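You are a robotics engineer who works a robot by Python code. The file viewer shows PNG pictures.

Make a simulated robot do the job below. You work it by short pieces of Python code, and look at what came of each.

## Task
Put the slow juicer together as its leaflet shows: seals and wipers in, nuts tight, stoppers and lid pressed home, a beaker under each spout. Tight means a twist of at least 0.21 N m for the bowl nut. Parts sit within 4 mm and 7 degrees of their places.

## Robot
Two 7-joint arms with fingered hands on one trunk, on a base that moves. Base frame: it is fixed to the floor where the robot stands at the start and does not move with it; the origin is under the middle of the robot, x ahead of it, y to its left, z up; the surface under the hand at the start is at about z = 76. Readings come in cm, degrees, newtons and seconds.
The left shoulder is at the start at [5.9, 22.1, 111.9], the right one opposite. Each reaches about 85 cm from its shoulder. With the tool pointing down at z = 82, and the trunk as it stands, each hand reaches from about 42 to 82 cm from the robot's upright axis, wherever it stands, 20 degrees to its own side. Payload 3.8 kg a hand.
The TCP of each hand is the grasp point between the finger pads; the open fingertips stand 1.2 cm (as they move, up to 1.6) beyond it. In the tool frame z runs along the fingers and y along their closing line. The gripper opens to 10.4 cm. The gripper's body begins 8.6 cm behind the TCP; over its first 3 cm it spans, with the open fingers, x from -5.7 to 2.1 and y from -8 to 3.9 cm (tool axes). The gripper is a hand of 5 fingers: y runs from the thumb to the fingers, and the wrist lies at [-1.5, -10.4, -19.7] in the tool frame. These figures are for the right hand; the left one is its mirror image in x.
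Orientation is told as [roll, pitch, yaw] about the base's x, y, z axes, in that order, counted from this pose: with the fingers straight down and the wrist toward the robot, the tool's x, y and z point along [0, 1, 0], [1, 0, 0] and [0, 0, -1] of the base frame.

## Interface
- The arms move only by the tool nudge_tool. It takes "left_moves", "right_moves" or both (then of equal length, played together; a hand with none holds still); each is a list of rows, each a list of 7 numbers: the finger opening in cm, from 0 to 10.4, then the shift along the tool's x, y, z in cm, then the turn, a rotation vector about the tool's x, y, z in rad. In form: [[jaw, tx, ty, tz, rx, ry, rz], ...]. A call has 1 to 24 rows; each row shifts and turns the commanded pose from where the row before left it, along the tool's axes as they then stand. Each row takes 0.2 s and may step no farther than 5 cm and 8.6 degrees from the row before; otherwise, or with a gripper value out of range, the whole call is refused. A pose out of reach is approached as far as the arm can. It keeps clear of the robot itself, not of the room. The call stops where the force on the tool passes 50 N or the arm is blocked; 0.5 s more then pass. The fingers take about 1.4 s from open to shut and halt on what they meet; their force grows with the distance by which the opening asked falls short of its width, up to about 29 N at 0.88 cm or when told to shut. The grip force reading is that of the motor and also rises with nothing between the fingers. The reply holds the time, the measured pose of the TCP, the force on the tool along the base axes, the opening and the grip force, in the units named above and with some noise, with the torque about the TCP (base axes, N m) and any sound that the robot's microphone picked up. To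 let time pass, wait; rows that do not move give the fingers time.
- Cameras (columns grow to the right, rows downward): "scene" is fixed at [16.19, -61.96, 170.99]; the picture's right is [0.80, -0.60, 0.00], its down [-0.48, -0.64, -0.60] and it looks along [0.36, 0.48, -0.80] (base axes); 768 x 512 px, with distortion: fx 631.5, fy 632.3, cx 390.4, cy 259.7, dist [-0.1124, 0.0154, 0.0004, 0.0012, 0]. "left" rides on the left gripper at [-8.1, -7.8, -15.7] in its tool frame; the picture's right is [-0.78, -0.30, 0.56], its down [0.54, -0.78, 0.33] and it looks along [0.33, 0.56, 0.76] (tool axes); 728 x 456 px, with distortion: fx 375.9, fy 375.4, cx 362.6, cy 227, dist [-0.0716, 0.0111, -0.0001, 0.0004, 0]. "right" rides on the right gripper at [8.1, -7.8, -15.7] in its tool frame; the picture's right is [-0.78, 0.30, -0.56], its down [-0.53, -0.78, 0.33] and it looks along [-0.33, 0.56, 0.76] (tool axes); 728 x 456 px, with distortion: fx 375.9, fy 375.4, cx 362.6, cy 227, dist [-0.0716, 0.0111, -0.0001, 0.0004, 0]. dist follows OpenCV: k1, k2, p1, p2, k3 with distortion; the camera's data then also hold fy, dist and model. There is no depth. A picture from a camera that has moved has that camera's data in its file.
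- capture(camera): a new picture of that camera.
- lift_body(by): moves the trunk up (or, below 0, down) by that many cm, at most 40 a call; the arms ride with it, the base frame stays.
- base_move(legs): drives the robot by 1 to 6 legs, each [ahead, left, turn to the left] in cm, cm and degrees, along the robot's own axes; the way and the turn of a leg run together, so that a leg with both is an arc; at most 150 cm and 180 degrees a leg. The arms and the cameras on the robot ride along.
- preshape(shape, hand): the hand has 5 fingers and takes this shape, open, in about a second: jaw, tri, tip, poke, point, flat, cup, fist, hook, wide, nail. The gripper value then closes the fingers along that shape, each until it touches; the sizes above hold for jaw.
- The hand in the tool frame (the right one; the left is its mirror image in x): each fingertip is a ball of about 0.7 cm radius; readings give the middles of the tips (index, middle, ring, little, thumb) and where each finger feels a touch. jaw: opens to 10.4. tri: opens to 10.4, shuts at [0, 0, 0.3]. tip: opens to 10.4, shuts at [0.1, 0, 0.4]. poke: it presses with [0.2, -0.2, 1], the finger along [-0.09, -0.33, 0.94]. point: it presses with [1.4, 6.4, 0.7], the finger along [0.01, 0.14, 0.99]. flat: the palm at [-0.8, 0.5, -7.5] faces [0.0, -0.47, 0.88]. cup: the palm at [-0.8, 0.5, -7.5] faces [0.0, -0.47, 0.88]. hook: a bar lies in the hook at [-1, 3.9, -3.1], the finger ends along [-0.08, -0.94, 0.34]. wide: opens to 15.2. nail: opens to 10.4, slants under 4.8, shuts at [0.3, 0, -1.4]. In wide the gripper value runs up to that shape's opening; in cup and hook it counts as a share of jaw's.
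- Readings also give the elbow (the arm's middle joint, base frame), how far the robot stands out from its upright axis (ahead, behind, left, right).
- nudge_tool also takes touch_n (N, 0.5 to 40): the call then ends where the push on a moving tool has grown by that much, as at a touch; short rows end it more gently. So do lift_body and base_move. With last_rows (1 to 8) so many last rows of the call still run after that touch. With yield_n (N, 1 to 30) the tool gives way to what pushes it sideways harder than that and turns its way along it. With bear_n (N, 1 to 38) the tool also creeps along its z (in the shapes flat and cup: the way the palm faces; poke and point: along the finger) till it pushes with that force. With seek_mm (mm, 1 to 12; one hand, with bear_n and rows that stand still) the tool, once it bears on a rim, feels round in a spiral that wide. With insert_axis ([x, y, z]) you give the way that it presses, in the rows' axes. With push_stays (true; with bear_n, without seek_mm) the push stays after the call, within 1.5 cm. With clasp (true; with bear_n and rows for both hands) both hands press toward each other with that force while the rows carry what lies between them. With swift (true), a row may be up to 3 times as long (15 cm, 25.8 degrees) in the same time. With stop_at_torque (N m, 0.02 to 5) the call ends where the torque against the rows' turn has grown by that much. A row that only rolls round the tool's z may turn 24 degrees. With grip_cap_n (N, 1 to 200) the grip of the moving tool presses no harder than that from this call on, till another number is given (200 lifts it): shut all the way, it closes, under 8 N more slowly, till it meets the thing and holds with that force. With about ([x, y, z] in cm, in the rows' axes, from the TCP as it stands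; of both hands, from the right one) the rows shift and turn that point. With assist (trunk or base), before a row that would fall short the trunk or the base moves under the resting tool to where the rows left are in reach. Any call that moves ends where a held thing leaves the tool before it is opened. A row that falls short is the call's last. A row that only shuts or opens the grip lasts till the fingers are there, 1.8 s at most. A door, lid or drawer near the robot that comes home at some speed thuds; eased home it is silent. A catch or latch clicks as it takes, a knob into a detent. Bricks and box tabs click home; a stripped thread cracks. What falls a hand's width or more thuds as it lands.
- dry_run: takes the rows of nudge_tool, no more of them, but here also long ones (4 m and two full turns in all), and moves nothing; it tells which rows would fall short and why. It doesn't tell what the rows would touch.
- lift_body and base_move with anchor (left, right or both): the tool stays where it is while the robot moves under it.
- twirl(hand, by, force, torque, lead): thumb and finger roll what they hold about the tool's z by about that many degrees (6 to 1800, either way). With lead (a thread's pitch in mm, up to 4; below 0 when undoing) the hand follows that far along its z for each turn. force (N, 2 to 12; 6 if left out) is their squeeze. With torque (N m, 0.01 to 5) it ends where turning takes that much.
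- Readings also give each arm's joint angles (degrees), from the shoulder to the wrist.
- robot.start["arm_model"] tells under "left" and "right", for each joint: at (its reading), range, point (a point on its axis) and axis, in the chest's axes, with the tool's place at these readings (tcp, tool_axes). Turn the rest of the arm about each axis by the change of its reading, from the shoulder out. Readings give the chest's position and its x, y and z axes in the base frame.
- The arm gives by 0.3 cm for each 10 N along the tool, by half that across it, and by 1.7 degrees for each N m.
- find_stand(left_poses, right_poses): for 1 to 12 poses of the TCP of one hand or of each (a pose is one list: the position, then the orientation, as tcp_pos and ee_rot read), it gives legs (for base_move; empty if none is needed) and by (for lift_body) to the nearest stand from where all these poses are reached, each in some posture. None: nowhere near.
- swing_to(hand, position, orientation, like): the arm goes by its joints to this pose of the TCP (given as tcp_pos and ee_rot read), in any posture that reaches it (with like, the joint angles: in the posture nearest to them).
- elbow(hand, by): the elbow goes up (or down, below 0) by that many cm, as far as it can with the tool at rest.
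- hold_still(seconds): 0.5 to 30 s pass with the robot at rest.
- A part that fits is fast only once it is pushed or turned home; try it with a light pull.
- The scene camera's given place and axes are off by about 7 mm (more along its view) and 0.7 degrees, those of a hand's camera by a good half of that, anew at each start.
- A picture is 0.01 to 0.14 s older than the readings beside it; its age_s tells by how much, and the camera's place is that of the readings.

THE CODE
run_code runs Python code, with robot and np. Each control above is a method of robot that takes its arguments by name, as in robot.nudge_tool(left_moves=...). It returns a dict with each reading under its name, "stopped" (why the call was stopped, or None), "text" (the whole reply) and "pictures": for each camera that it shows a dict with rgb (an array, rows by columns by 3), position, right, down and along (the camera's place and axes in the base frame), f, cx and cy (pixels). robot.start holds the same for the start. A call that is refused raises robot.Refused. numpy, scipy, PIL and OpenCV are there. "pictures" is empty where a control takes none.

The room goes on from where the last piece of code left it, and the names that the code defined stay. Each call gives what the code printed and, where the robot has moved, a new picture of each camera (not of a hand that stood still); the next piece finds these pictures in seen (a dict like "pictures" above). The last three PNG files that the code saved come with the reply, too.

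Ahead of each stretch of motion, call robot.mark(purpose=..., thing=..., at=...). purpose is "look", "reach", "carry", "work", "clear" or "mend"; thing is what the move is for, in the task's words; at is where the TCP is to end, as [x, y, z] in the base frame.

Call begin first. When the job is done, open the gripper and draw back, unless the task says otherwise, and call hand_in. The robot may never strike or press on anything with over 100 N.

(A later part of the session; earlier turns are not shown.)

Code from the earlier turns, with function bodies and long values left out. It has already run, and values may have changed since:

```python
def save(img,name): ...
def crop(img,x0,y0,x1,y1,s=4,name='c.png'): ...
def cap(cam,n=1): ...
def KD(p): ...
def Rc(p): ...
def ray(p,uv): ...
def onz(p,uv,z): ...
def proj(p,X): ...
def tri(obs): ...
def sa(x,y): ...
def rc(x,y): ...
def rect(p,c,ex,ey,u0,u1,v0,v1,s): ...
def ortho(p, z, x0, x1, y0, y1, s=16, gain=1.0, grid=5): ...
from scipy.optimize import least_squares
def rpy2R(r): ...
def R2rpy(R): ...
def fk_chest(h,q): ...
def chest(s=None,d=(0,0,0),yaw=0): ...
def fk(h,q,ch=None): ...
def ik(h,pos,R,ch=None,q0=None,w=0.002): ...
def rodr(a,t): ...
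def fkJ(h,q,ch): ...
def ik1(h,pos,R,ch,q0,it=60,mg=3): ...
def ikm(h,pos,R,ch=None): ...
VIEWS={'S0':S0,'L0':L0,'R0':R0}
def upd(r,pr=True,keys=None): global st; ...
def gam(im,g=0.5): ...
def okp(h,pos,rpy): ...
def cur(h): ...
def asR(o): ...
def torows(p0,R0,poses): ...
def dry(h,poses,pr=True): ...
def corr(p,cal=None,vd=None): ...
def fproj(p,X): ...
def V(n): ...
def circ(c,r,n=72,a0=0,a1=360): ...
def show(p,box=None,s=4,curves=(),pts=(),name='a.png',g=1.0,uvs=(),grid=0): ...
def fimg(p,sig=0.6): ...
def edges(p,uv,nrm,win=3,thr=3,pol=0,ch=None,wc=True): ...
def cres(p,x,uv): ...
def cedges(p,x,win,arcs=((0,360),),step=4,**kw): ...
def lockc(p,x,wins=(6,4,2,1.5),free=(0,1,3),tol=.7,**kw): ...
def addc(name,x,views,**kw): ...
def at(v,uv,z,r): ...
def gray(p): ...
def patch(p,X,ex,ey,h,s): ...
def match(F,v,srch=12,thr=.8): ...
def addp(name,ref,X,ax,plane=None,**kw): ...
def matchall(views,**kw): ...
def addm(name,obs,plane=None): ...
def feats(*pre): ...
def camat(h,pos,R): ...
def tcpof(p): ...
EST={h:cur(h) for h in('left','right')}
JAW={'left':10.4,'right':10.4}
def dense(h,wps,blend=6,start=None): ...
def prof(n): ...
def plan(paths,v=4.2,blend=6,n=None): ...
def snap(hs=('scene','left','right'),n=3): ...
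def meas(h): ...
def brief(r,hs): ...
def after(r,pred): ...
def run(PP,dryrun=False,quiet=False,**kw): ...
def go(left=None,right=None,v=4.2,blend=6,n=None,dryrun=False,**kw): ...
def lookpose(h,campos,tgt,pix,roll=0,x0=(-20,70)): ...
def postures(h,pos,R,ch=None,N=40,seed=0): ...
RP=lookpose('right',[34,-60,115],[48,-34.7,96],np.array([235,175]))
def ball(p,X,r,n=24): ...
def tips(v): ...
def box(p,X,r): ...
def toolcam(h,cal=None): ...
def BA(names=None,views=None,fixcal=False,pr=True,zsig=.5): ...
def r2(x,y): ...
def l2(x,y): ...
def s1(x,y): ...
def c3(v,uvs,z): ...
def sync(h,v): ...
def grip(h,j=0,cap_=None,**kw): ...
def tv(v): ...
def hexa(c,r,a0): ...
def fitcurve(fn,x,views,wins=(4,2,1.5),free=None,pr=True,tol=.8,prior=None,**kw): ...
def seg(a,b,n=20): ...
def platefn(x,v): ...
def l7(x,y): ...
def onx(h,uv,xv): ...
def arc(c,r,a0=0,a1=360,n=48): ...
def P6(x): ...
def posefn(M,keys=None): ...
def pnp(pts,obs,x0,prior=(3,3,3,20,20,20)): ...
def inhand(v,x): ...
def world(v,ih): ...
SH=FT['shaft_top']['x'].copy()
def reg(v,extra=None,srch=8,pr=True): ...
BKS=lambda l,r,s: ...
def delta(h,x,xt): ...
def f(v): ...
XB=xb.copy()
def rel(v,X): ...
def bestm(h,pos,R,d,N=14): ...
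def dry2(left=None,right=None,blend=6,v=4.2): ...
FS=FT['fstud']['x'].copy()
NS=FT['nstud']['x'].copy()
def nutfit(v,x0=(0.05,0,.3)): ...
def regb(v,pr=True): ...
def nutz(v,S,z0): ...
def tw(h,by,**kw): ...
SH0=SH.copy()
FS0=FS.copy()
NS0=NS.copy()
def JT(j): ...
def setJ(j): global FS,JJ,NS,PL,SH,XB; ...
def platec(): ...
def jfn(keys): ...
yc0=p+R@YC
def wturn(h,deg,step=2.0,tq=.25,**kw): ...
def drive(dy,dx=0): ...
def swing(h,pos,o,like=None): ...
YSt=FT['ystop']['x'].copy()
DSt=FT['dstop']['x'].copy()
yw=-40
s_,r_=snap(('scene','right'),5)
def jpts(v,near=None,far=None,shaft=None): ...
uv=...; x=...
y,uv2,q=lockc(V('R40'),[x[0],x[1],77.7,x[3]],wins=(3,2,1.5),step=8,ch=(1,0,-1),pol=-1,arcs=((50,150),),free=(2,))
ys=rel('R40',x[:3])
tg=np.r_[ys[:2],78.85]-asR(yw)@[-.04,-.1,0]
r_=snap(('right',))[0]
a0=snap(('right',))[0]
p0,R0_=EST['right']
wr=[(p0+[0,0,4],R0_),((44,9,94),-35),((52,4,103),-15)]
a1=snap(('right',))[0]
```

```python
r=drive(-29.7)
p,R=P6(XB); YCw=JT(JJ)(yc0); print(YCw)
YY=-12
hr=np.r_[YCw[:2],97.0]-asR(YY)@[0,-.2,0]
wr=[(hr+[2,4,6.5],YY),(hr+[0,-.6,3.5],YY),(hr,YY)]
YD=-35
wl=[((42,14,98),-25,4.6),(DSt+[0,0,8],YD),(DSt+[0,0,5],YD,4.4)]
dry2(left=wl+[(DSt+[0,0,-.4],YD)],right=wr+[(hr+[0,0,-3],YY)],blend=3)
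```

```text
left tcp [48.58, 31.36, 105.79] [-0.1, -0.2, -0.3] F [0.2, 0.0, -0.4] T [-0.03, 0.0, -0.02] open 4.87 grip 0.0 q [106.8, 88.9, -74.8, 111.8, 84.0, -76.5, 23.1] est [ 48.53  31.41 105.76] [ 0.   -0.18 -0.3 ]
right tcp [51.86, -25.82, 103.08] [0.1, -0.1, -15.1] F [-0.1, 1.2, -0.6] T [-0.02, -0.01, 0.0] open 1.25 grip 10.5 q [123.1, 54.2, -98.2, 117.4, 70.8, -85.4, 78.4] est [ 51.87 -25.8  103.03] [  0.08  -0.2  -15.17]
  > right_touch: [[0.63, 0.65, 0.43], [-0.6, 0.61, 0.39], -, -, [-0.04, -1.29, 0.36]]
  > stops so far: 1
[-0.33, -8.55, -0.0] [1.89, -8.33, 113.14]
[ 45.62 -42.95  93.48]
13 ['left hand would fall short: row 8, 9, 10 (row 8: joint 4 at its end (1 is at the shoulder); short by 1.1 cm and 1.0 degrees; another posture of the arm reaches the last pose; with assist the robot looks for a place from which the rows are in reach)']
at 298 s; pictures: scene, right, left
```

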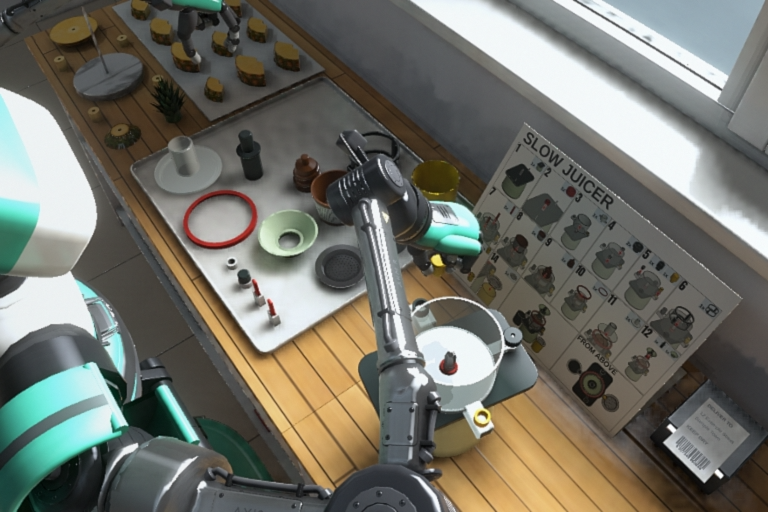

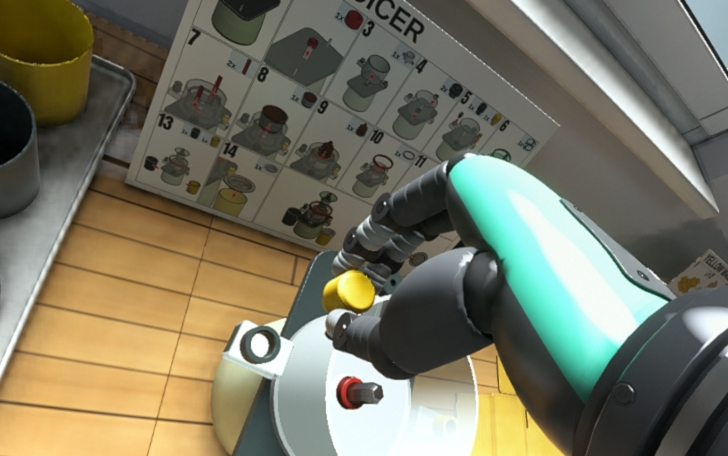

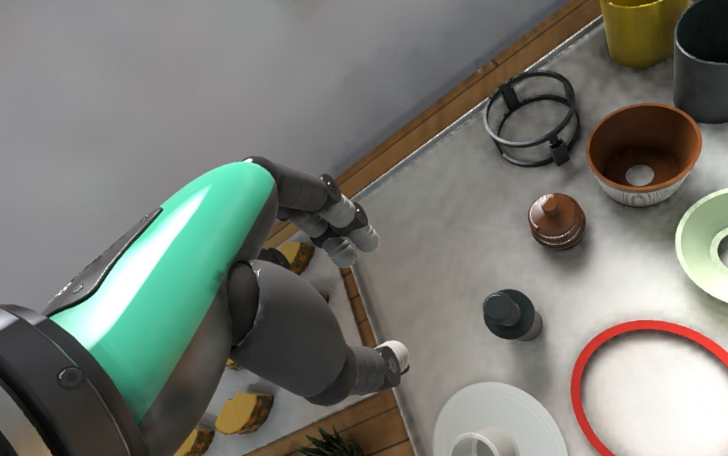

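```python
s_,r_=snap(('scene','right')); reg(r_)
x,uv,q=lockc(V(r_),list(onz(V(r_),(259,345),93.9))+[.85],wins=(4,3,2),step=10,pol=-1); print(x,q)
show(V(r_),(200,300,420,440),5,uvs=[uv],pts=[SH],name='a.png',g=.8,grid=20)
for YD in(-42,-50):
    wl=[((44,14,97),-28,4.6),(DSt+[2.2,0,7],YD),(DSt+[.3,0,3.5],YD,4.2)]
    dry2(left=wl+[(DSt+[0,0,-.4],YD)],right=wr+[(hr+[0,0,-3],YY)],blend=3)
```

```text
views ['S44', 'R44']
R44 n 57 med 0.09 [-0.01  0.02  0.04 -0.04  0.02 -0.03]
[ 49.72 -24.42  93.9    0.65] (22, 36, 0.31)
12 ['every row is in reach']
12 ['every row is in reach']
at 298 s; pictures: scene, a.png
```

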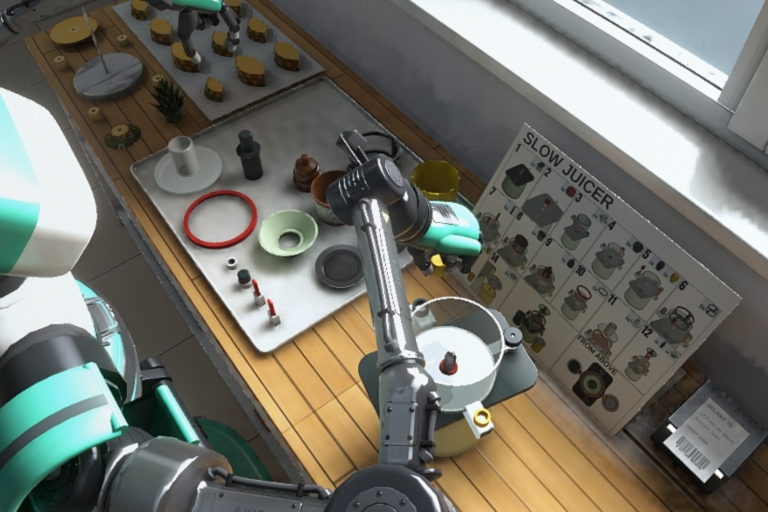

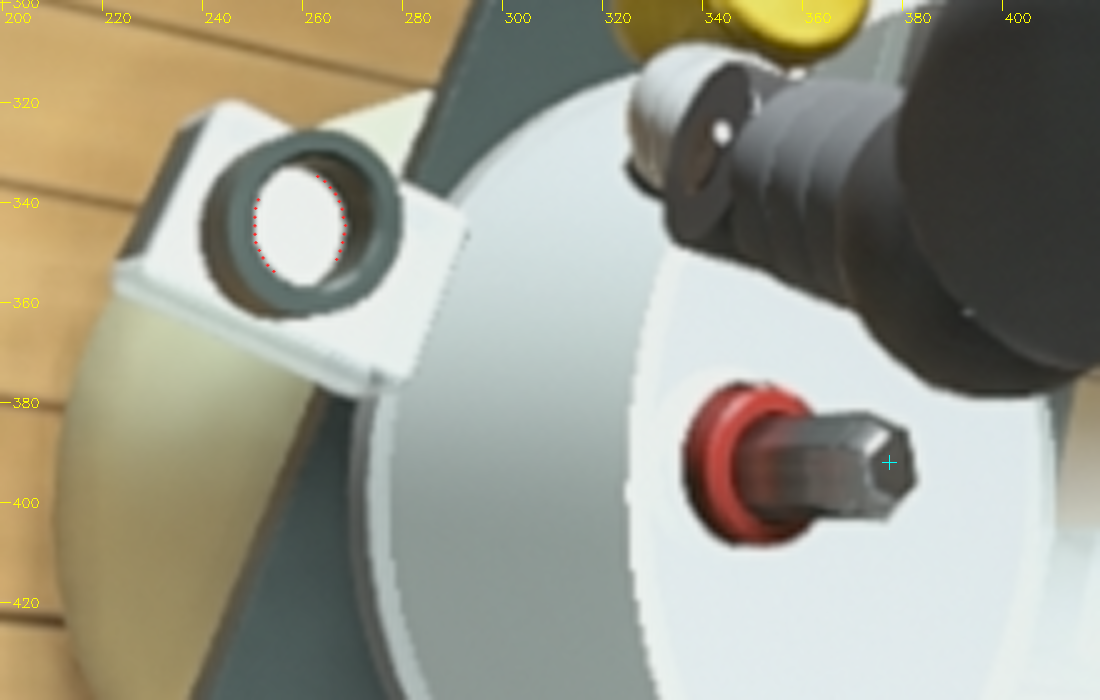

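```python
DC,e=tri([(V('R44'),(262.5,343.6)),(V('S40'),(420.3,305.6)),(V('R38'),(10,110))]) if False else tri([(V('R44'),(262.5,343.6)),(V('S40'),(420.3,305.6))]); print(DC,e)
YD=-42
wl=[((44,14,97),-28,4.6),(DSt+[2.2,0,7],YD),(DSt+[.3,0,3.5],YD,4.2)]
robot.mark(purpose='carry',thing='yellow stopper',at=[45.6,-42.9,94.6])
r=go(left=wl,right=wr,blend=3,v=3.6); s_,l_,r_=snap(); reg(r_)
show(V(r_),(280,240,410,360),8,curves=[circ(YCw,1.0,24),circ(YCw,.62,16)],name='a.png',g=1,grid=20)
show(V(l_),(340,240,460,360),7,curves=[circ(DSt,1.1,24)],name='b.png',g=.6,grid=20)
```

```text
[ 49.92 -24.85  93.22] [array([-0.1,  0.1]), array([ 0., -0.])]
left tcp [35.56, 5.83, 82.82] [0.1, 0.3, -42.1] F [-0.7, 0.2, 0.3] T [0.0, 0.01, 0.01] open 4.15 grip 0.0 q [80.6, 79.8, -94.7, 143.6, 49.4, -46.7, 33.3] est [35.53  5.82 82.75] [  0.03   0.11 -42.01]
right tcp [45.76, -43.11, 96.84] [0.2, 0.1, -11.9] F [-0.5, -0.6, 0.1] T [0.02, -0.01, 0.0] open 1.25 grip 10.7 q [115.5, 92.4, -98.1, 129.1, 66.4, -72.5, 51.8] est [ 45.8  -43.04  96.96] [  0.07   0.03 -11.97]
  > right_touch: [[0.75, 0.72, 0.32], [-0.54, 0.65, 0.36], -, -, [0.16, -1.28, 0.25]]
  > left joints allow a turn about the tool's z of: [220.0, 0.0]
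  > right joints allow a turn about the tool's z of: [130.0, -210.0]
  > stops so far: 1
views ['S45', 'L45', 'R45']
R45 n 6 med 0.11 [ 0.    0.12  0.07 -0.09  0.02 -0.03]
at 301 s; pictures: scene, right, left, a.png, b.png
```

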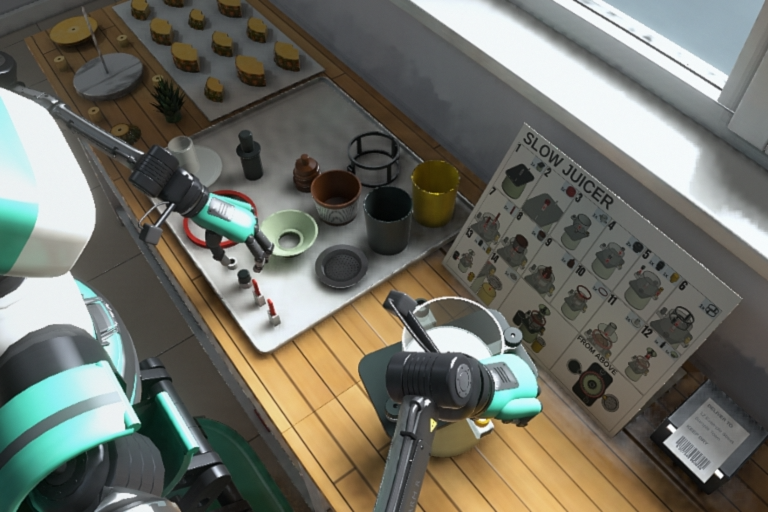

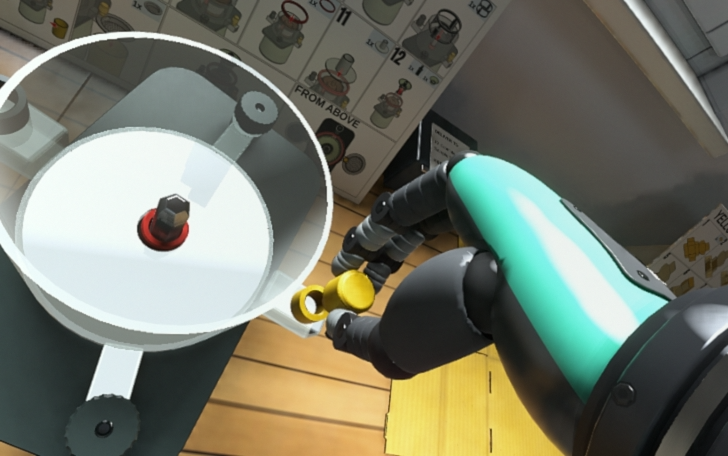

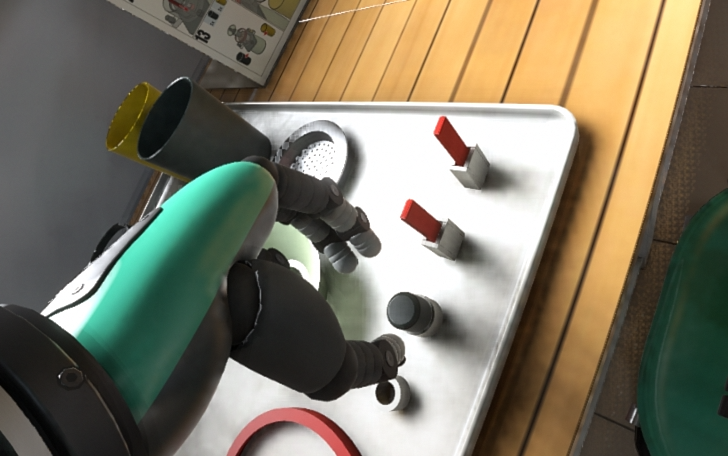

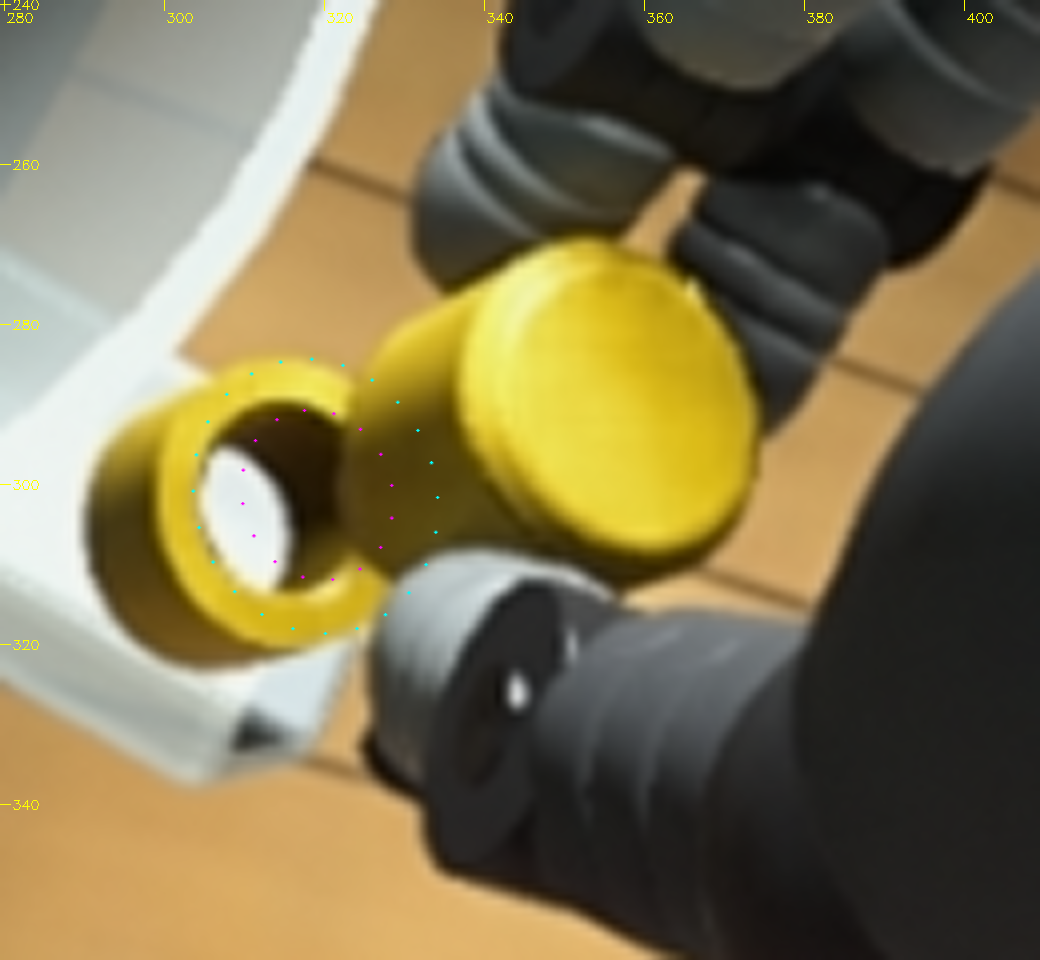

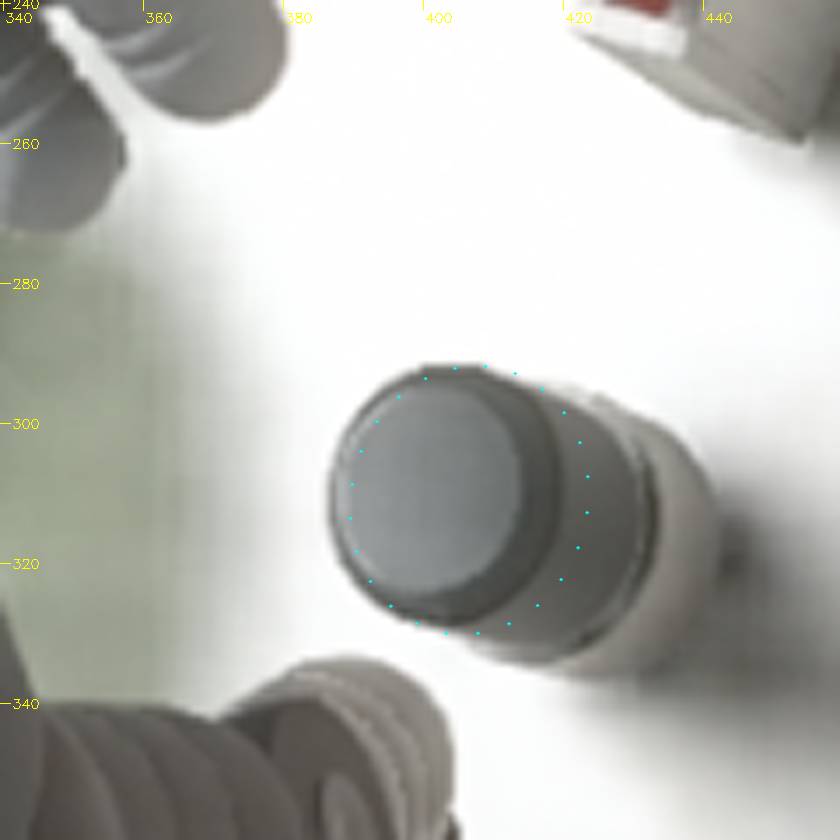

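```python
x,uv,q=lockc(V('R45'),list(onz(V('R45'),(315,302),93.35))+[1.03],wins=(3,2,1.5),step=8,ch=(1,0,0),arcs=((20,230),),thr=2); print('collar outer',x,q)
x2,uv2,q=lockc(V('R45'),list(x[:3])+[.66],wins=(2,1.5),step=8,ch=(1,0,0),pol=1,arcs=((-50,30),(150,250)),thr=2); print('collar inner',x2,q)
u=fproj(V('R45'),x[None,:3])[0]; YCt,e=tri([(V('R45'),u),(V('S40'),(481.9,415.8))]); print(YCt,e)
for k,u1,u2 in(('near',(104,427.7),(394.7,405)),('far',(259.3,106.3),(512.3,334.6)),('shaft',(176.8,203),(449.8,353.3))): print(k,*tri([(V('R45'),u1),(V('S40'),u2)]))
def stopfn(sgn):
    def fn(x,_):
        p,R=P6(x); r=x[6]; a=0 if sgn>0 else 180
        far=arc((0,0,-.15),r,135+(-90 if sgn<0 else 0)-75,135+(-90 if sgn<0 else 0)+95,20); near=arc((0,0,-x[7]),r,-45+(-90 if sgn<0 else 0)-35,-45+(-90 if sgn<0 else 0)+65,12)
        return [m@R.T+p for m in(far,near)]
    return fn
t=tv('R45')
def fn(x,_):
    p,R=P6(x); r=x[6]; return [m@R.T+p for m in(arc((0,0,-.15),r,140,310,20),arc((0,0,-x[7]),r,-50,25,10),arc((0,0,-.2),r,-40,60,10))]
xs,o=fitcurve(fn,[.1,.19,.4,0,0,0,1.1,1.6],{'t':t},wins=(3,2,1.5),free=(0,1,6,7),thr=1.5)
show(t,(300,250,400,330),10,curves=fn(xs,0),name='a.png')
show(V('R45'),(280,260,360,340),10,uvs=[uv,uv2],name='b.png')
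p,R=tcpof(VIEWS['R45']); sc=p+R@(xs[:3]*[1,-1,-1]); print('stopper top',sc)
```

```text
collar outer [ 45.54 -42.8   93.35   1.06] (22, 26, 0.19)
collar inner [ 45.57 -42.71  93.35   0.7 ] (16, 18, 0.25)
[ 45.56 -42.8   93.38] [array([ 0.2, -0.5]), array([-0.2,  0.2])]
near [ 37.74 -34.63  92.87] [array([ 0.5, -0.3]), array([-0.2, -0. ])]
far [ 57.46 -36.19  92.64] [array([0. , 0.2]), array([ 0. , -0.1])]
shaft [ 47.56 -33.92  94.89] [array([ 0.1, -0.2]), array([-0. ,  0.1])]
   t 33 40 0.35
[0.03 0.12 0.4  0.   0.   0.   1.11 1.7 ]
stopper top [ 45.56 -43.18  97.23]
at 301 s; pictures: a.png, b.png
```

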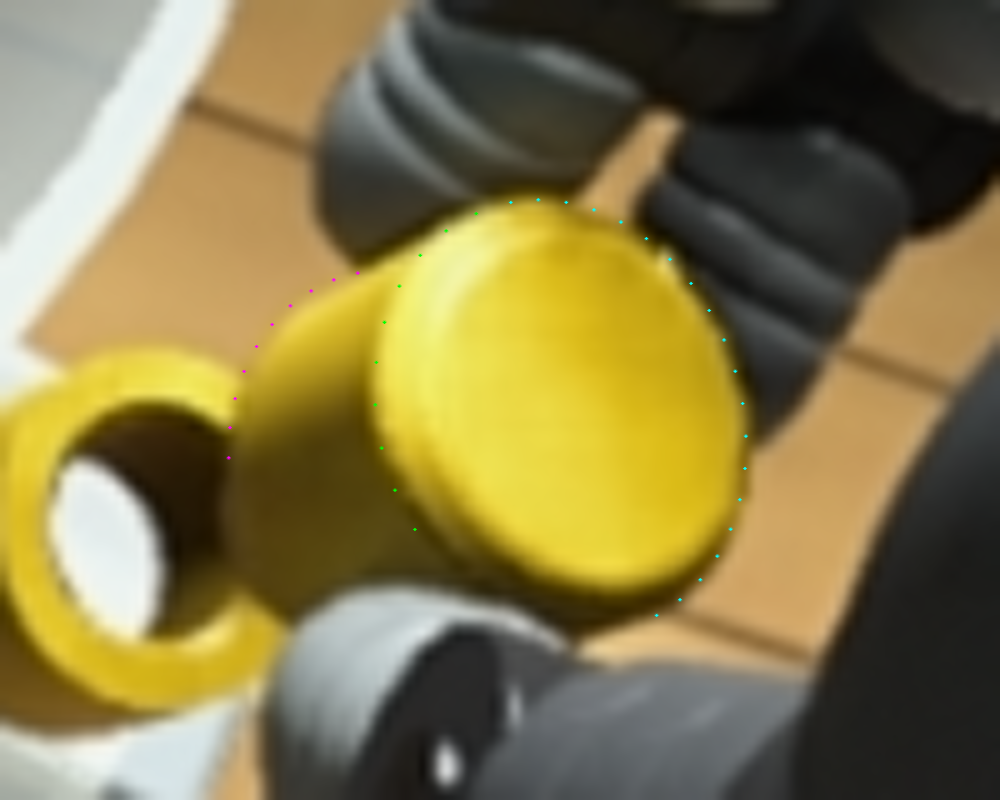

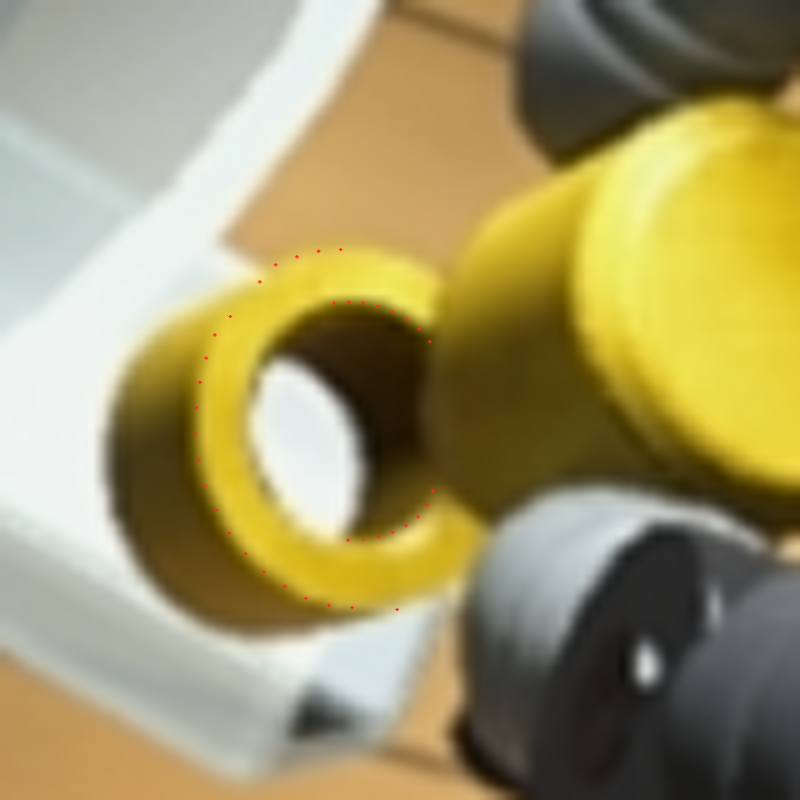

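```python
p0,R0_=EST['right']; d=np.r_[YCt[:2]-sc[:2],0]; z0=p0[2]
r=go(right=[(p0+d+[0,0,-.5],R0_),(p0+d+[0,0,-2.5],R0_)],n=10,blend=.2,touch_n=4)
print('sunk',z0-EST['right'][0][2])
s_,r_=snap(('scene','right')); show(V(r_),(290,250,410,350),8,name='a.png')
```

```text
right tcp [45.81, -42.91, 94.67] [0.2, 0.0, -11.9] F [1.2, -2.0, 1.6] T [0.02, -0.06, -0.02] open 1.15 grip 13.0 q [112.7, 92.4, -99.7, 129.7, 62.9, -69.5, 54.0] est [ 45.87 -42.97  94.62] [  0.23   0.04 -11.99]
  > right_touch: [[0.76, 0.74, 0.43], [-0.67, 0.57, 0.49], -, -, [0.1, -1.36, 0.31]]
  > right joints allow a turn about the tool's z of: [120.0, -210.0]
  > heard: snap
  > stops so far: 1
  > stopped in row 10 (right hand): the force on the tool changed by as much as was asked; the commanded pose now lies on the row's line, as far along as the tool got
sunk 2.3438002788665955
views ['S46', 'R46']
at 304 s; pictures: scene, right, a.png
```

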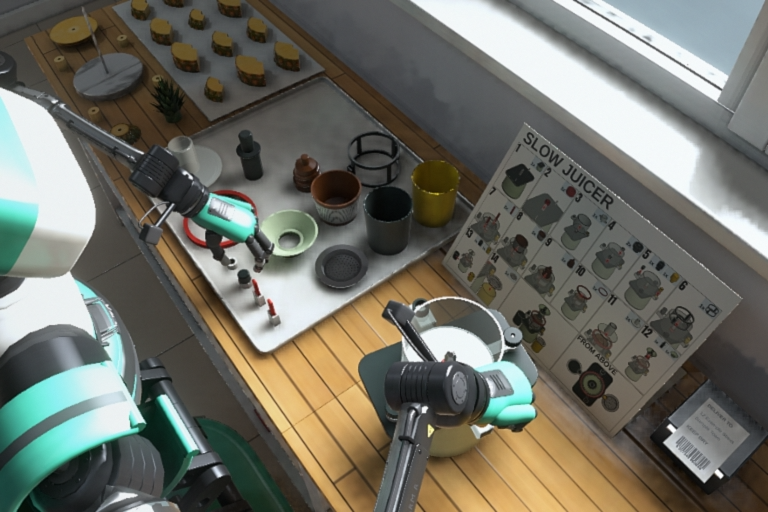

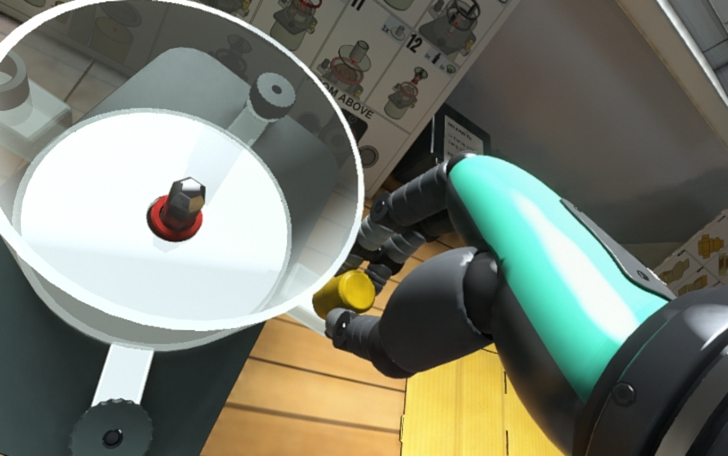

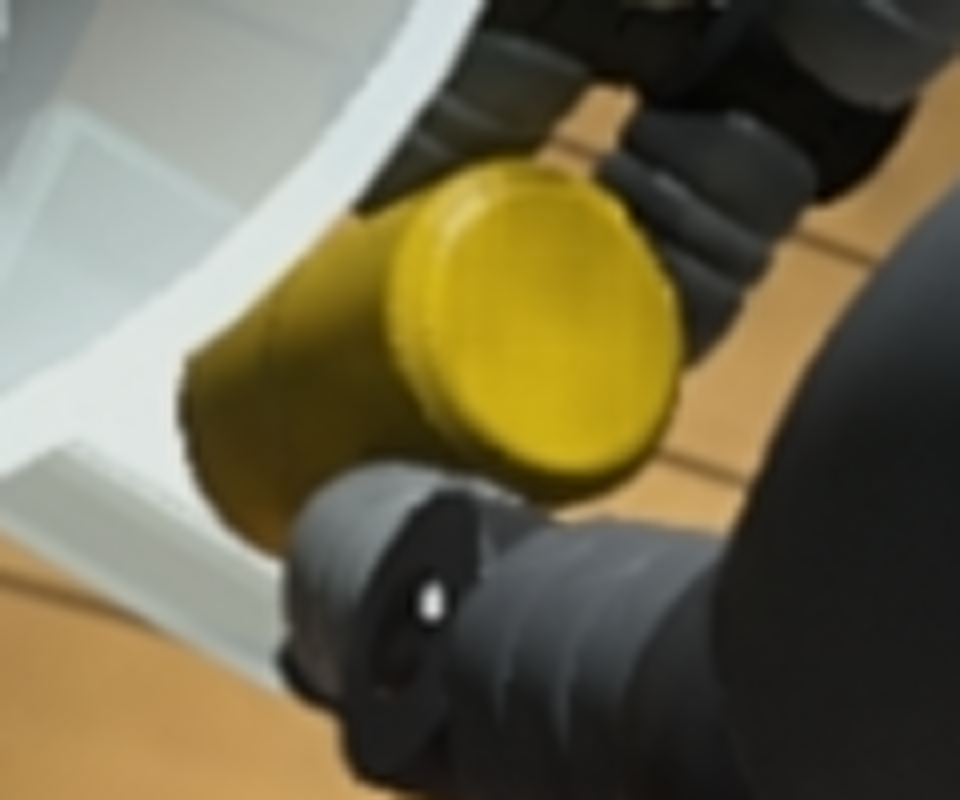

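```python
robot.mark(purpose='clear',thing='yellow stopper',at=RP[0].tolist())
grip('right',3.8)
l_=snap(('left',))[0]
x,uv,q=lockc(V(l_),list(onz(V(l_),(403,310),79.1))+[1.1],wins=(3,2,1.5),step=8,pol=1,arcs=((-100,110),),thr=5); print(x,q)
ds=rel(l_,x[:3]); print(ds,DSt)
tgl=np.r_[ds[:2],78.9]-asR(YD)@[.03,-.15,0]
p0,R0_=EST['right']
wr=[(p0+[0,-1.2,7.5],-10,4),((47,-51,105),30),(RP[0],RP[1],4)]
wl=[(tgl+[0,0,2.5],YD,3.8),(tgl,YD,3.6)]
dry2(left=wl,right=wr,blend=3)
robot.mark(purpose='reach',thing='dark stopper',at=tgl.tolist())
r=go(left=wl,right=wr,blend=3)
s_,l_,r_=snap(); reg(r_)
show(V(l_),(320,240,440,350),7,curves=[circ(tcpof(VIEWS[l_])[0]*[1,1,0]+[0,0,79.1]+asR(YD)@[.03,-.15,0],1.1,24)],name='b.png',g=.7)
```

```text
right tcp [45.68, -42.74, 94.6] [0.2, 0.1, -11.9] F [1.1, -0.4, -0.7] T [0.0, 0.01, 0.0] open 3.7 grip 0.1 q [112.6, 92.4, -99.7, 129.9, 62.9, -69.6, 54.1] est [ 45.82 -42.92  94.59] [  0.22   0.06 -11.96]
  > left_mean force: [0.03, 0.04, 0.14]
  > right_mean force: [0.27, -1.14, 0.84]
  > right joints allow a turn about the tool's z of: [120.0, -210.0]
  > stops so far: 1
[[0.89, 2.58, 0.38], [-0.92, 2.71, 0.41], [-2.51, -0.57, -5.6], [-3.61, -0.79, -6.24], [0.03, -2.67, 0.3]]
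views ['L47']
[35.52  5.89 79.1   1.09] (27, 27, 0.15)
[35.38  5.95 79.09] [35.19  5.84 79.23]
15 ['every row is in reach']
left tcp [35.53, 5.81, 78.94] [0.1, 0.3, -42.1] F [0.7, -1.3, -0.5] T [0.02, 0.0, -0.02] open 3.68 grip 0.0 q [75.2, 77.4, -97.1, 140.1, 40.9, -43.0, 36.2] est [35.49  5.82 78.89] [  0.06   0.09 -42.  ]
right tcp [47.63, -51.78, 104.1] [-0.1, -24.7, 60.9] F [-0.5, -0.6, 0.4] T [0.01, -0.02, 0.01] open 3.73 grip 0.1 q [111.2, 89.8, -93.6, 80.3, 146.9, -76.9, -73.2] est [ 47.72 -51.92 104.03] [ -0.03 -24.81  60.87]
  > left joints allow a turn about the tool's z of: [220.0, -20.0]
  > right joints allow a turn about the tool's z of: [240.0, -60.0]
  > stops so far: 1
views ['S48', 'L48', 'R48']
R48 n 18 med 0.09 [-0.    0.01 -0.05  0.01  0.    0.01]
at 310 s; pictures: scene, right, left, b.png
```

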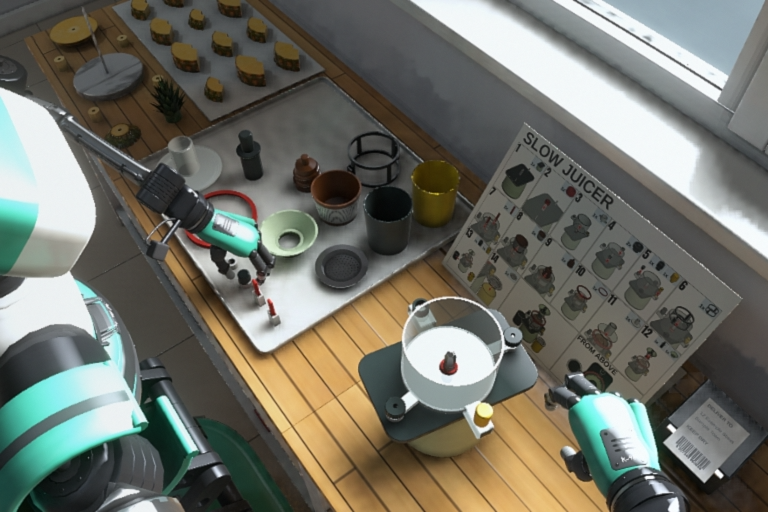

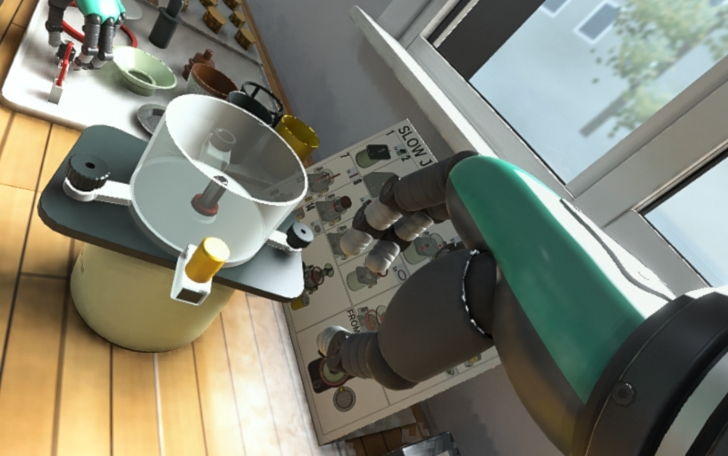

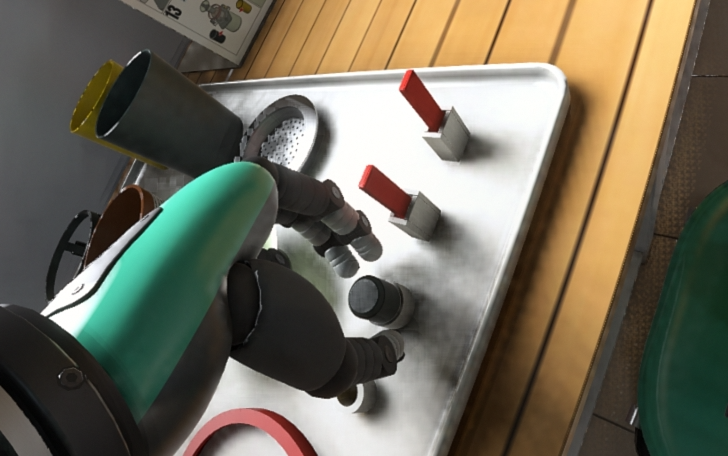

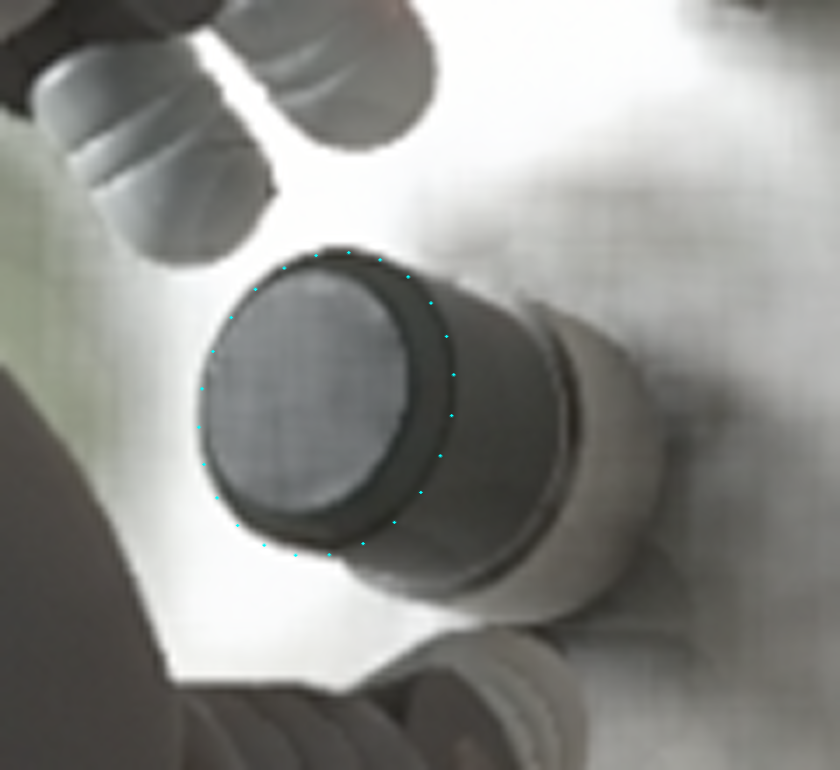

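```python
r=grip('left',0,15); a0=snap(('left',))[0]
p0,R0_=EST['left']; YD2=-17
hl=np.r_[DC[:2],96.9]-asR(YD2)@[0,-.15,0]
wl=[(p0+[.3,0,4.5],YD),((43,3,94),-35),(hl+[0,4,5],YD2),(hl+[0,.5,2.5],YD2),(hl,YD2)]
dry2(left=wl+[(hl+[0,0,-2.6],YD2)],blend=3)
robot.mark(purpose='carry',thing='dark stopper',at=[DC[0],DC[1],94.6])
r=go(left=wl,blend=3,v=3.6); s_,l_,r_=snap(); reg(l_); reg(r_)
show(V(l_),(330,250,450,350),9,curves=[circ(DC,1.2,24),circ(DC,.85,16)],name='a.png',g=.7,grid=20)
show(V(r_),(180,80,280,170),9,curves=[circ(DC,1.2,24)],name='b.png',g=1,grid=20)
```

```text
left tcp [35.52, 5.84, 78.95] [0.1, 0.3, -42.1] F [-0.6, 1.2, 0.9] T [0.03, 0.02, 0.01] open 1.41 grip 15.5 q [75.3, 77.5, -97.1, 140.1, 40.9, -43.0, 36.1] est [35.5   5.83 78.89] [  0.11   0.16 -42.  ]
  > left_mean force: [-0.35, 0.62, 0.05]
  > left_touch: [[-0.6, 0.99, 0.45], [0.55, 0.8, 0.36], -, -, [-0.14, -1.06, 0.24]]
  > right_mean force: [0.15, 0.05, 0.01]
  > left joints allow a turn about the tool's z of: [220.0, -20.0]
  > stops so far: 1
[[-0.83, 1.33, 0.29], [0.81, 1.22, 0.27], [2.5, -0.65, -6.13], [3.56, -0.81, -6.74], [-0.02, -1.6, 0.26]]
views ['L49']
15 ['every row is in reach']
left tcp [50.06, -25.01, 96.95] [0.0, 0.1, -17.0] F [0.5, 0.7, -0.1] T [0.01, -0.02, 0.01] open 1.4 grip 14.3 q [102.8, 2.1, -85.4, 87.7, 58.3, -81.4, 69.8] est [ 50.05 -24.91  96.9 ] [  0.03   0.02 -16.98]
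  > left_touch: [[-0.64, 0.95, 0.42], [0.57, 0.82, 0.41], -, -, [-0.11, -1.06, 0.36]]
  > left joints allow a turn about the tool's z of: [120.0, -60.0]
  > stops so far: 1
views ['S50', 'L50', 'R50']
L50 n 32 med 0.11 [ 0.12 -0.11 -0.01  0.03  0.07  0.08]
R50 n 18 med 0.08 [-0.    0.   -0.03  0.   -0.    0.02]
at 315 s; pictures: scene, left, a.png, b.png
```

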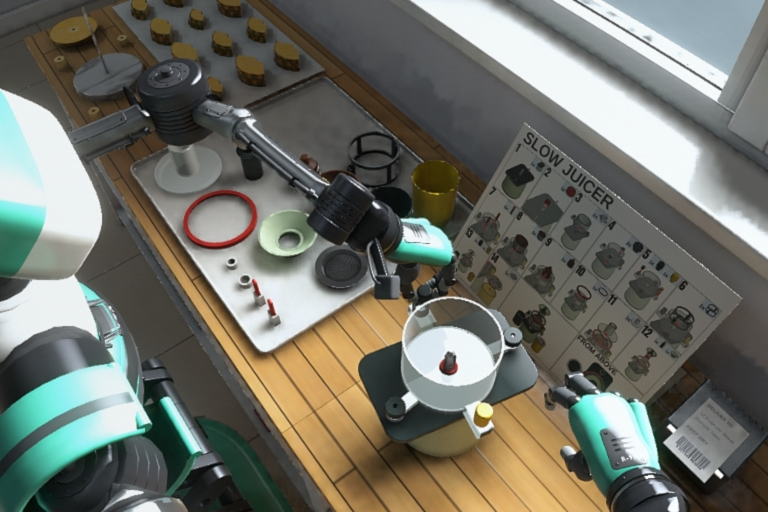

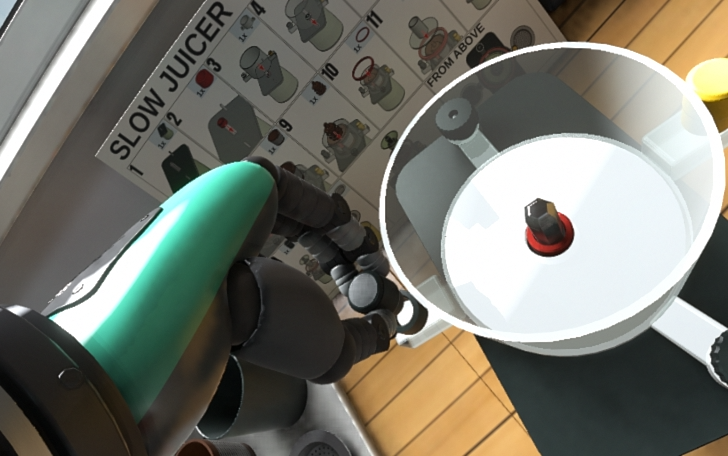

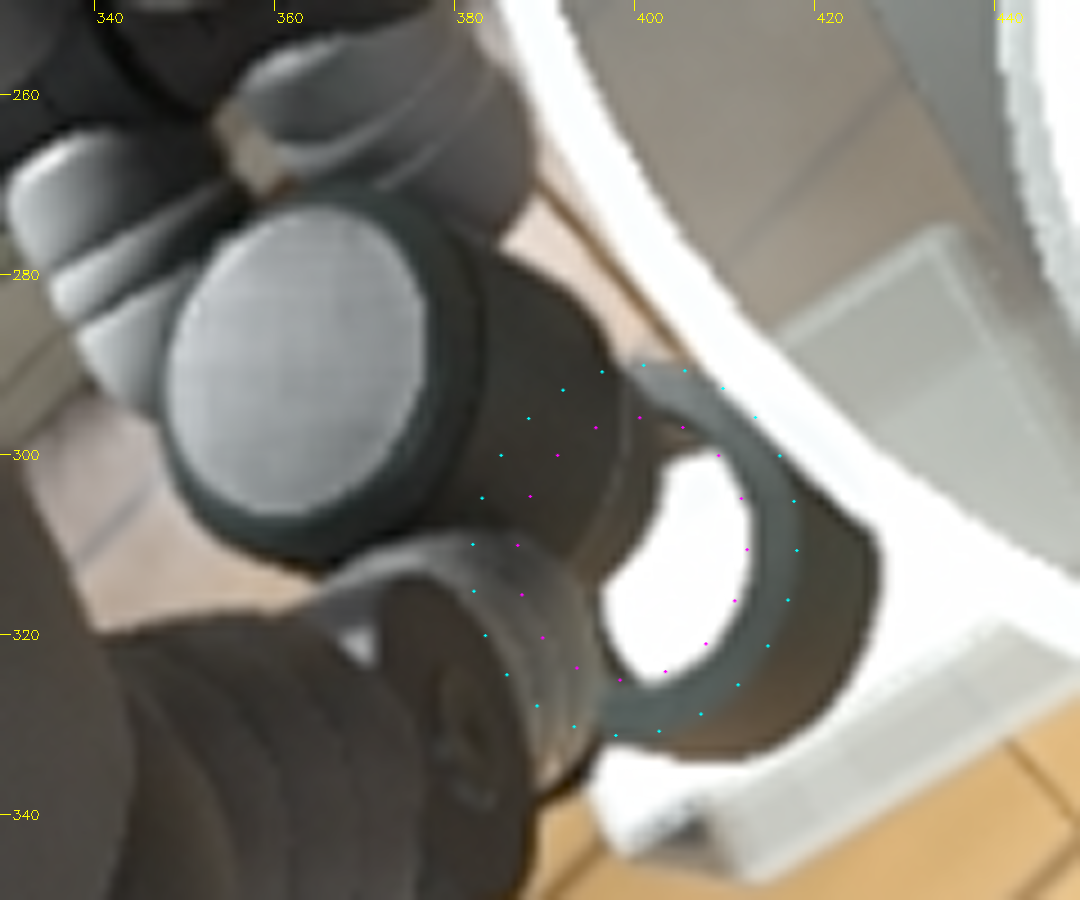

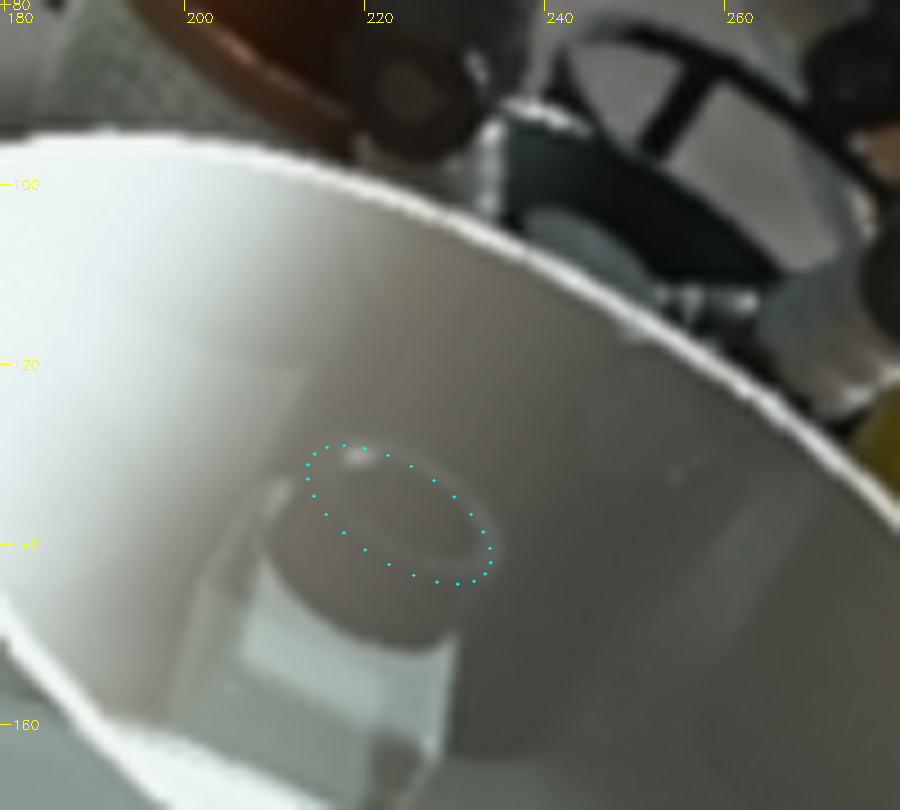

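```python
import inspect
print(EST['left'][0], R2rpy(EST['left'][1]), JAW)
print(DC)
print(tcpof(VIEWS['L50']))
```

```text
[ 50.05 -24.91  96.9 ] [  0.03   0.02 -16.98] {'left': np.float64(0.0), 'right': np.float64(4.0)}
[ 49.92 -24.85  93.22]
(array([ 49.98, -25.08,  96.81]), array([[ 0.29,  0.96,  0.  ],
       [ 0.96, -0.29,  0.  ],
       [ 0.  , -0.  , -1.  ]]))
at 315 s; pictures: none, as the robot has not moved
```

```python
print(rel('L50',DC))
ih=inhand('L50',np.array([0,0,0.])) if False else None
show(V('L50'),box=(280,220,480,400),s=4,curves=[circ(DC,1.2),circ(DC,.85)],name='a.png')
show(V('R50'),s=1.5,curves=[circ(DC,1.2)],name='b.png')
show(V('S50'),s=1.5,name='c.png')
```

```text
[ 49.99 -24.68  93.26]
at 315 s; pictures: a.png, b.png, c.png
```

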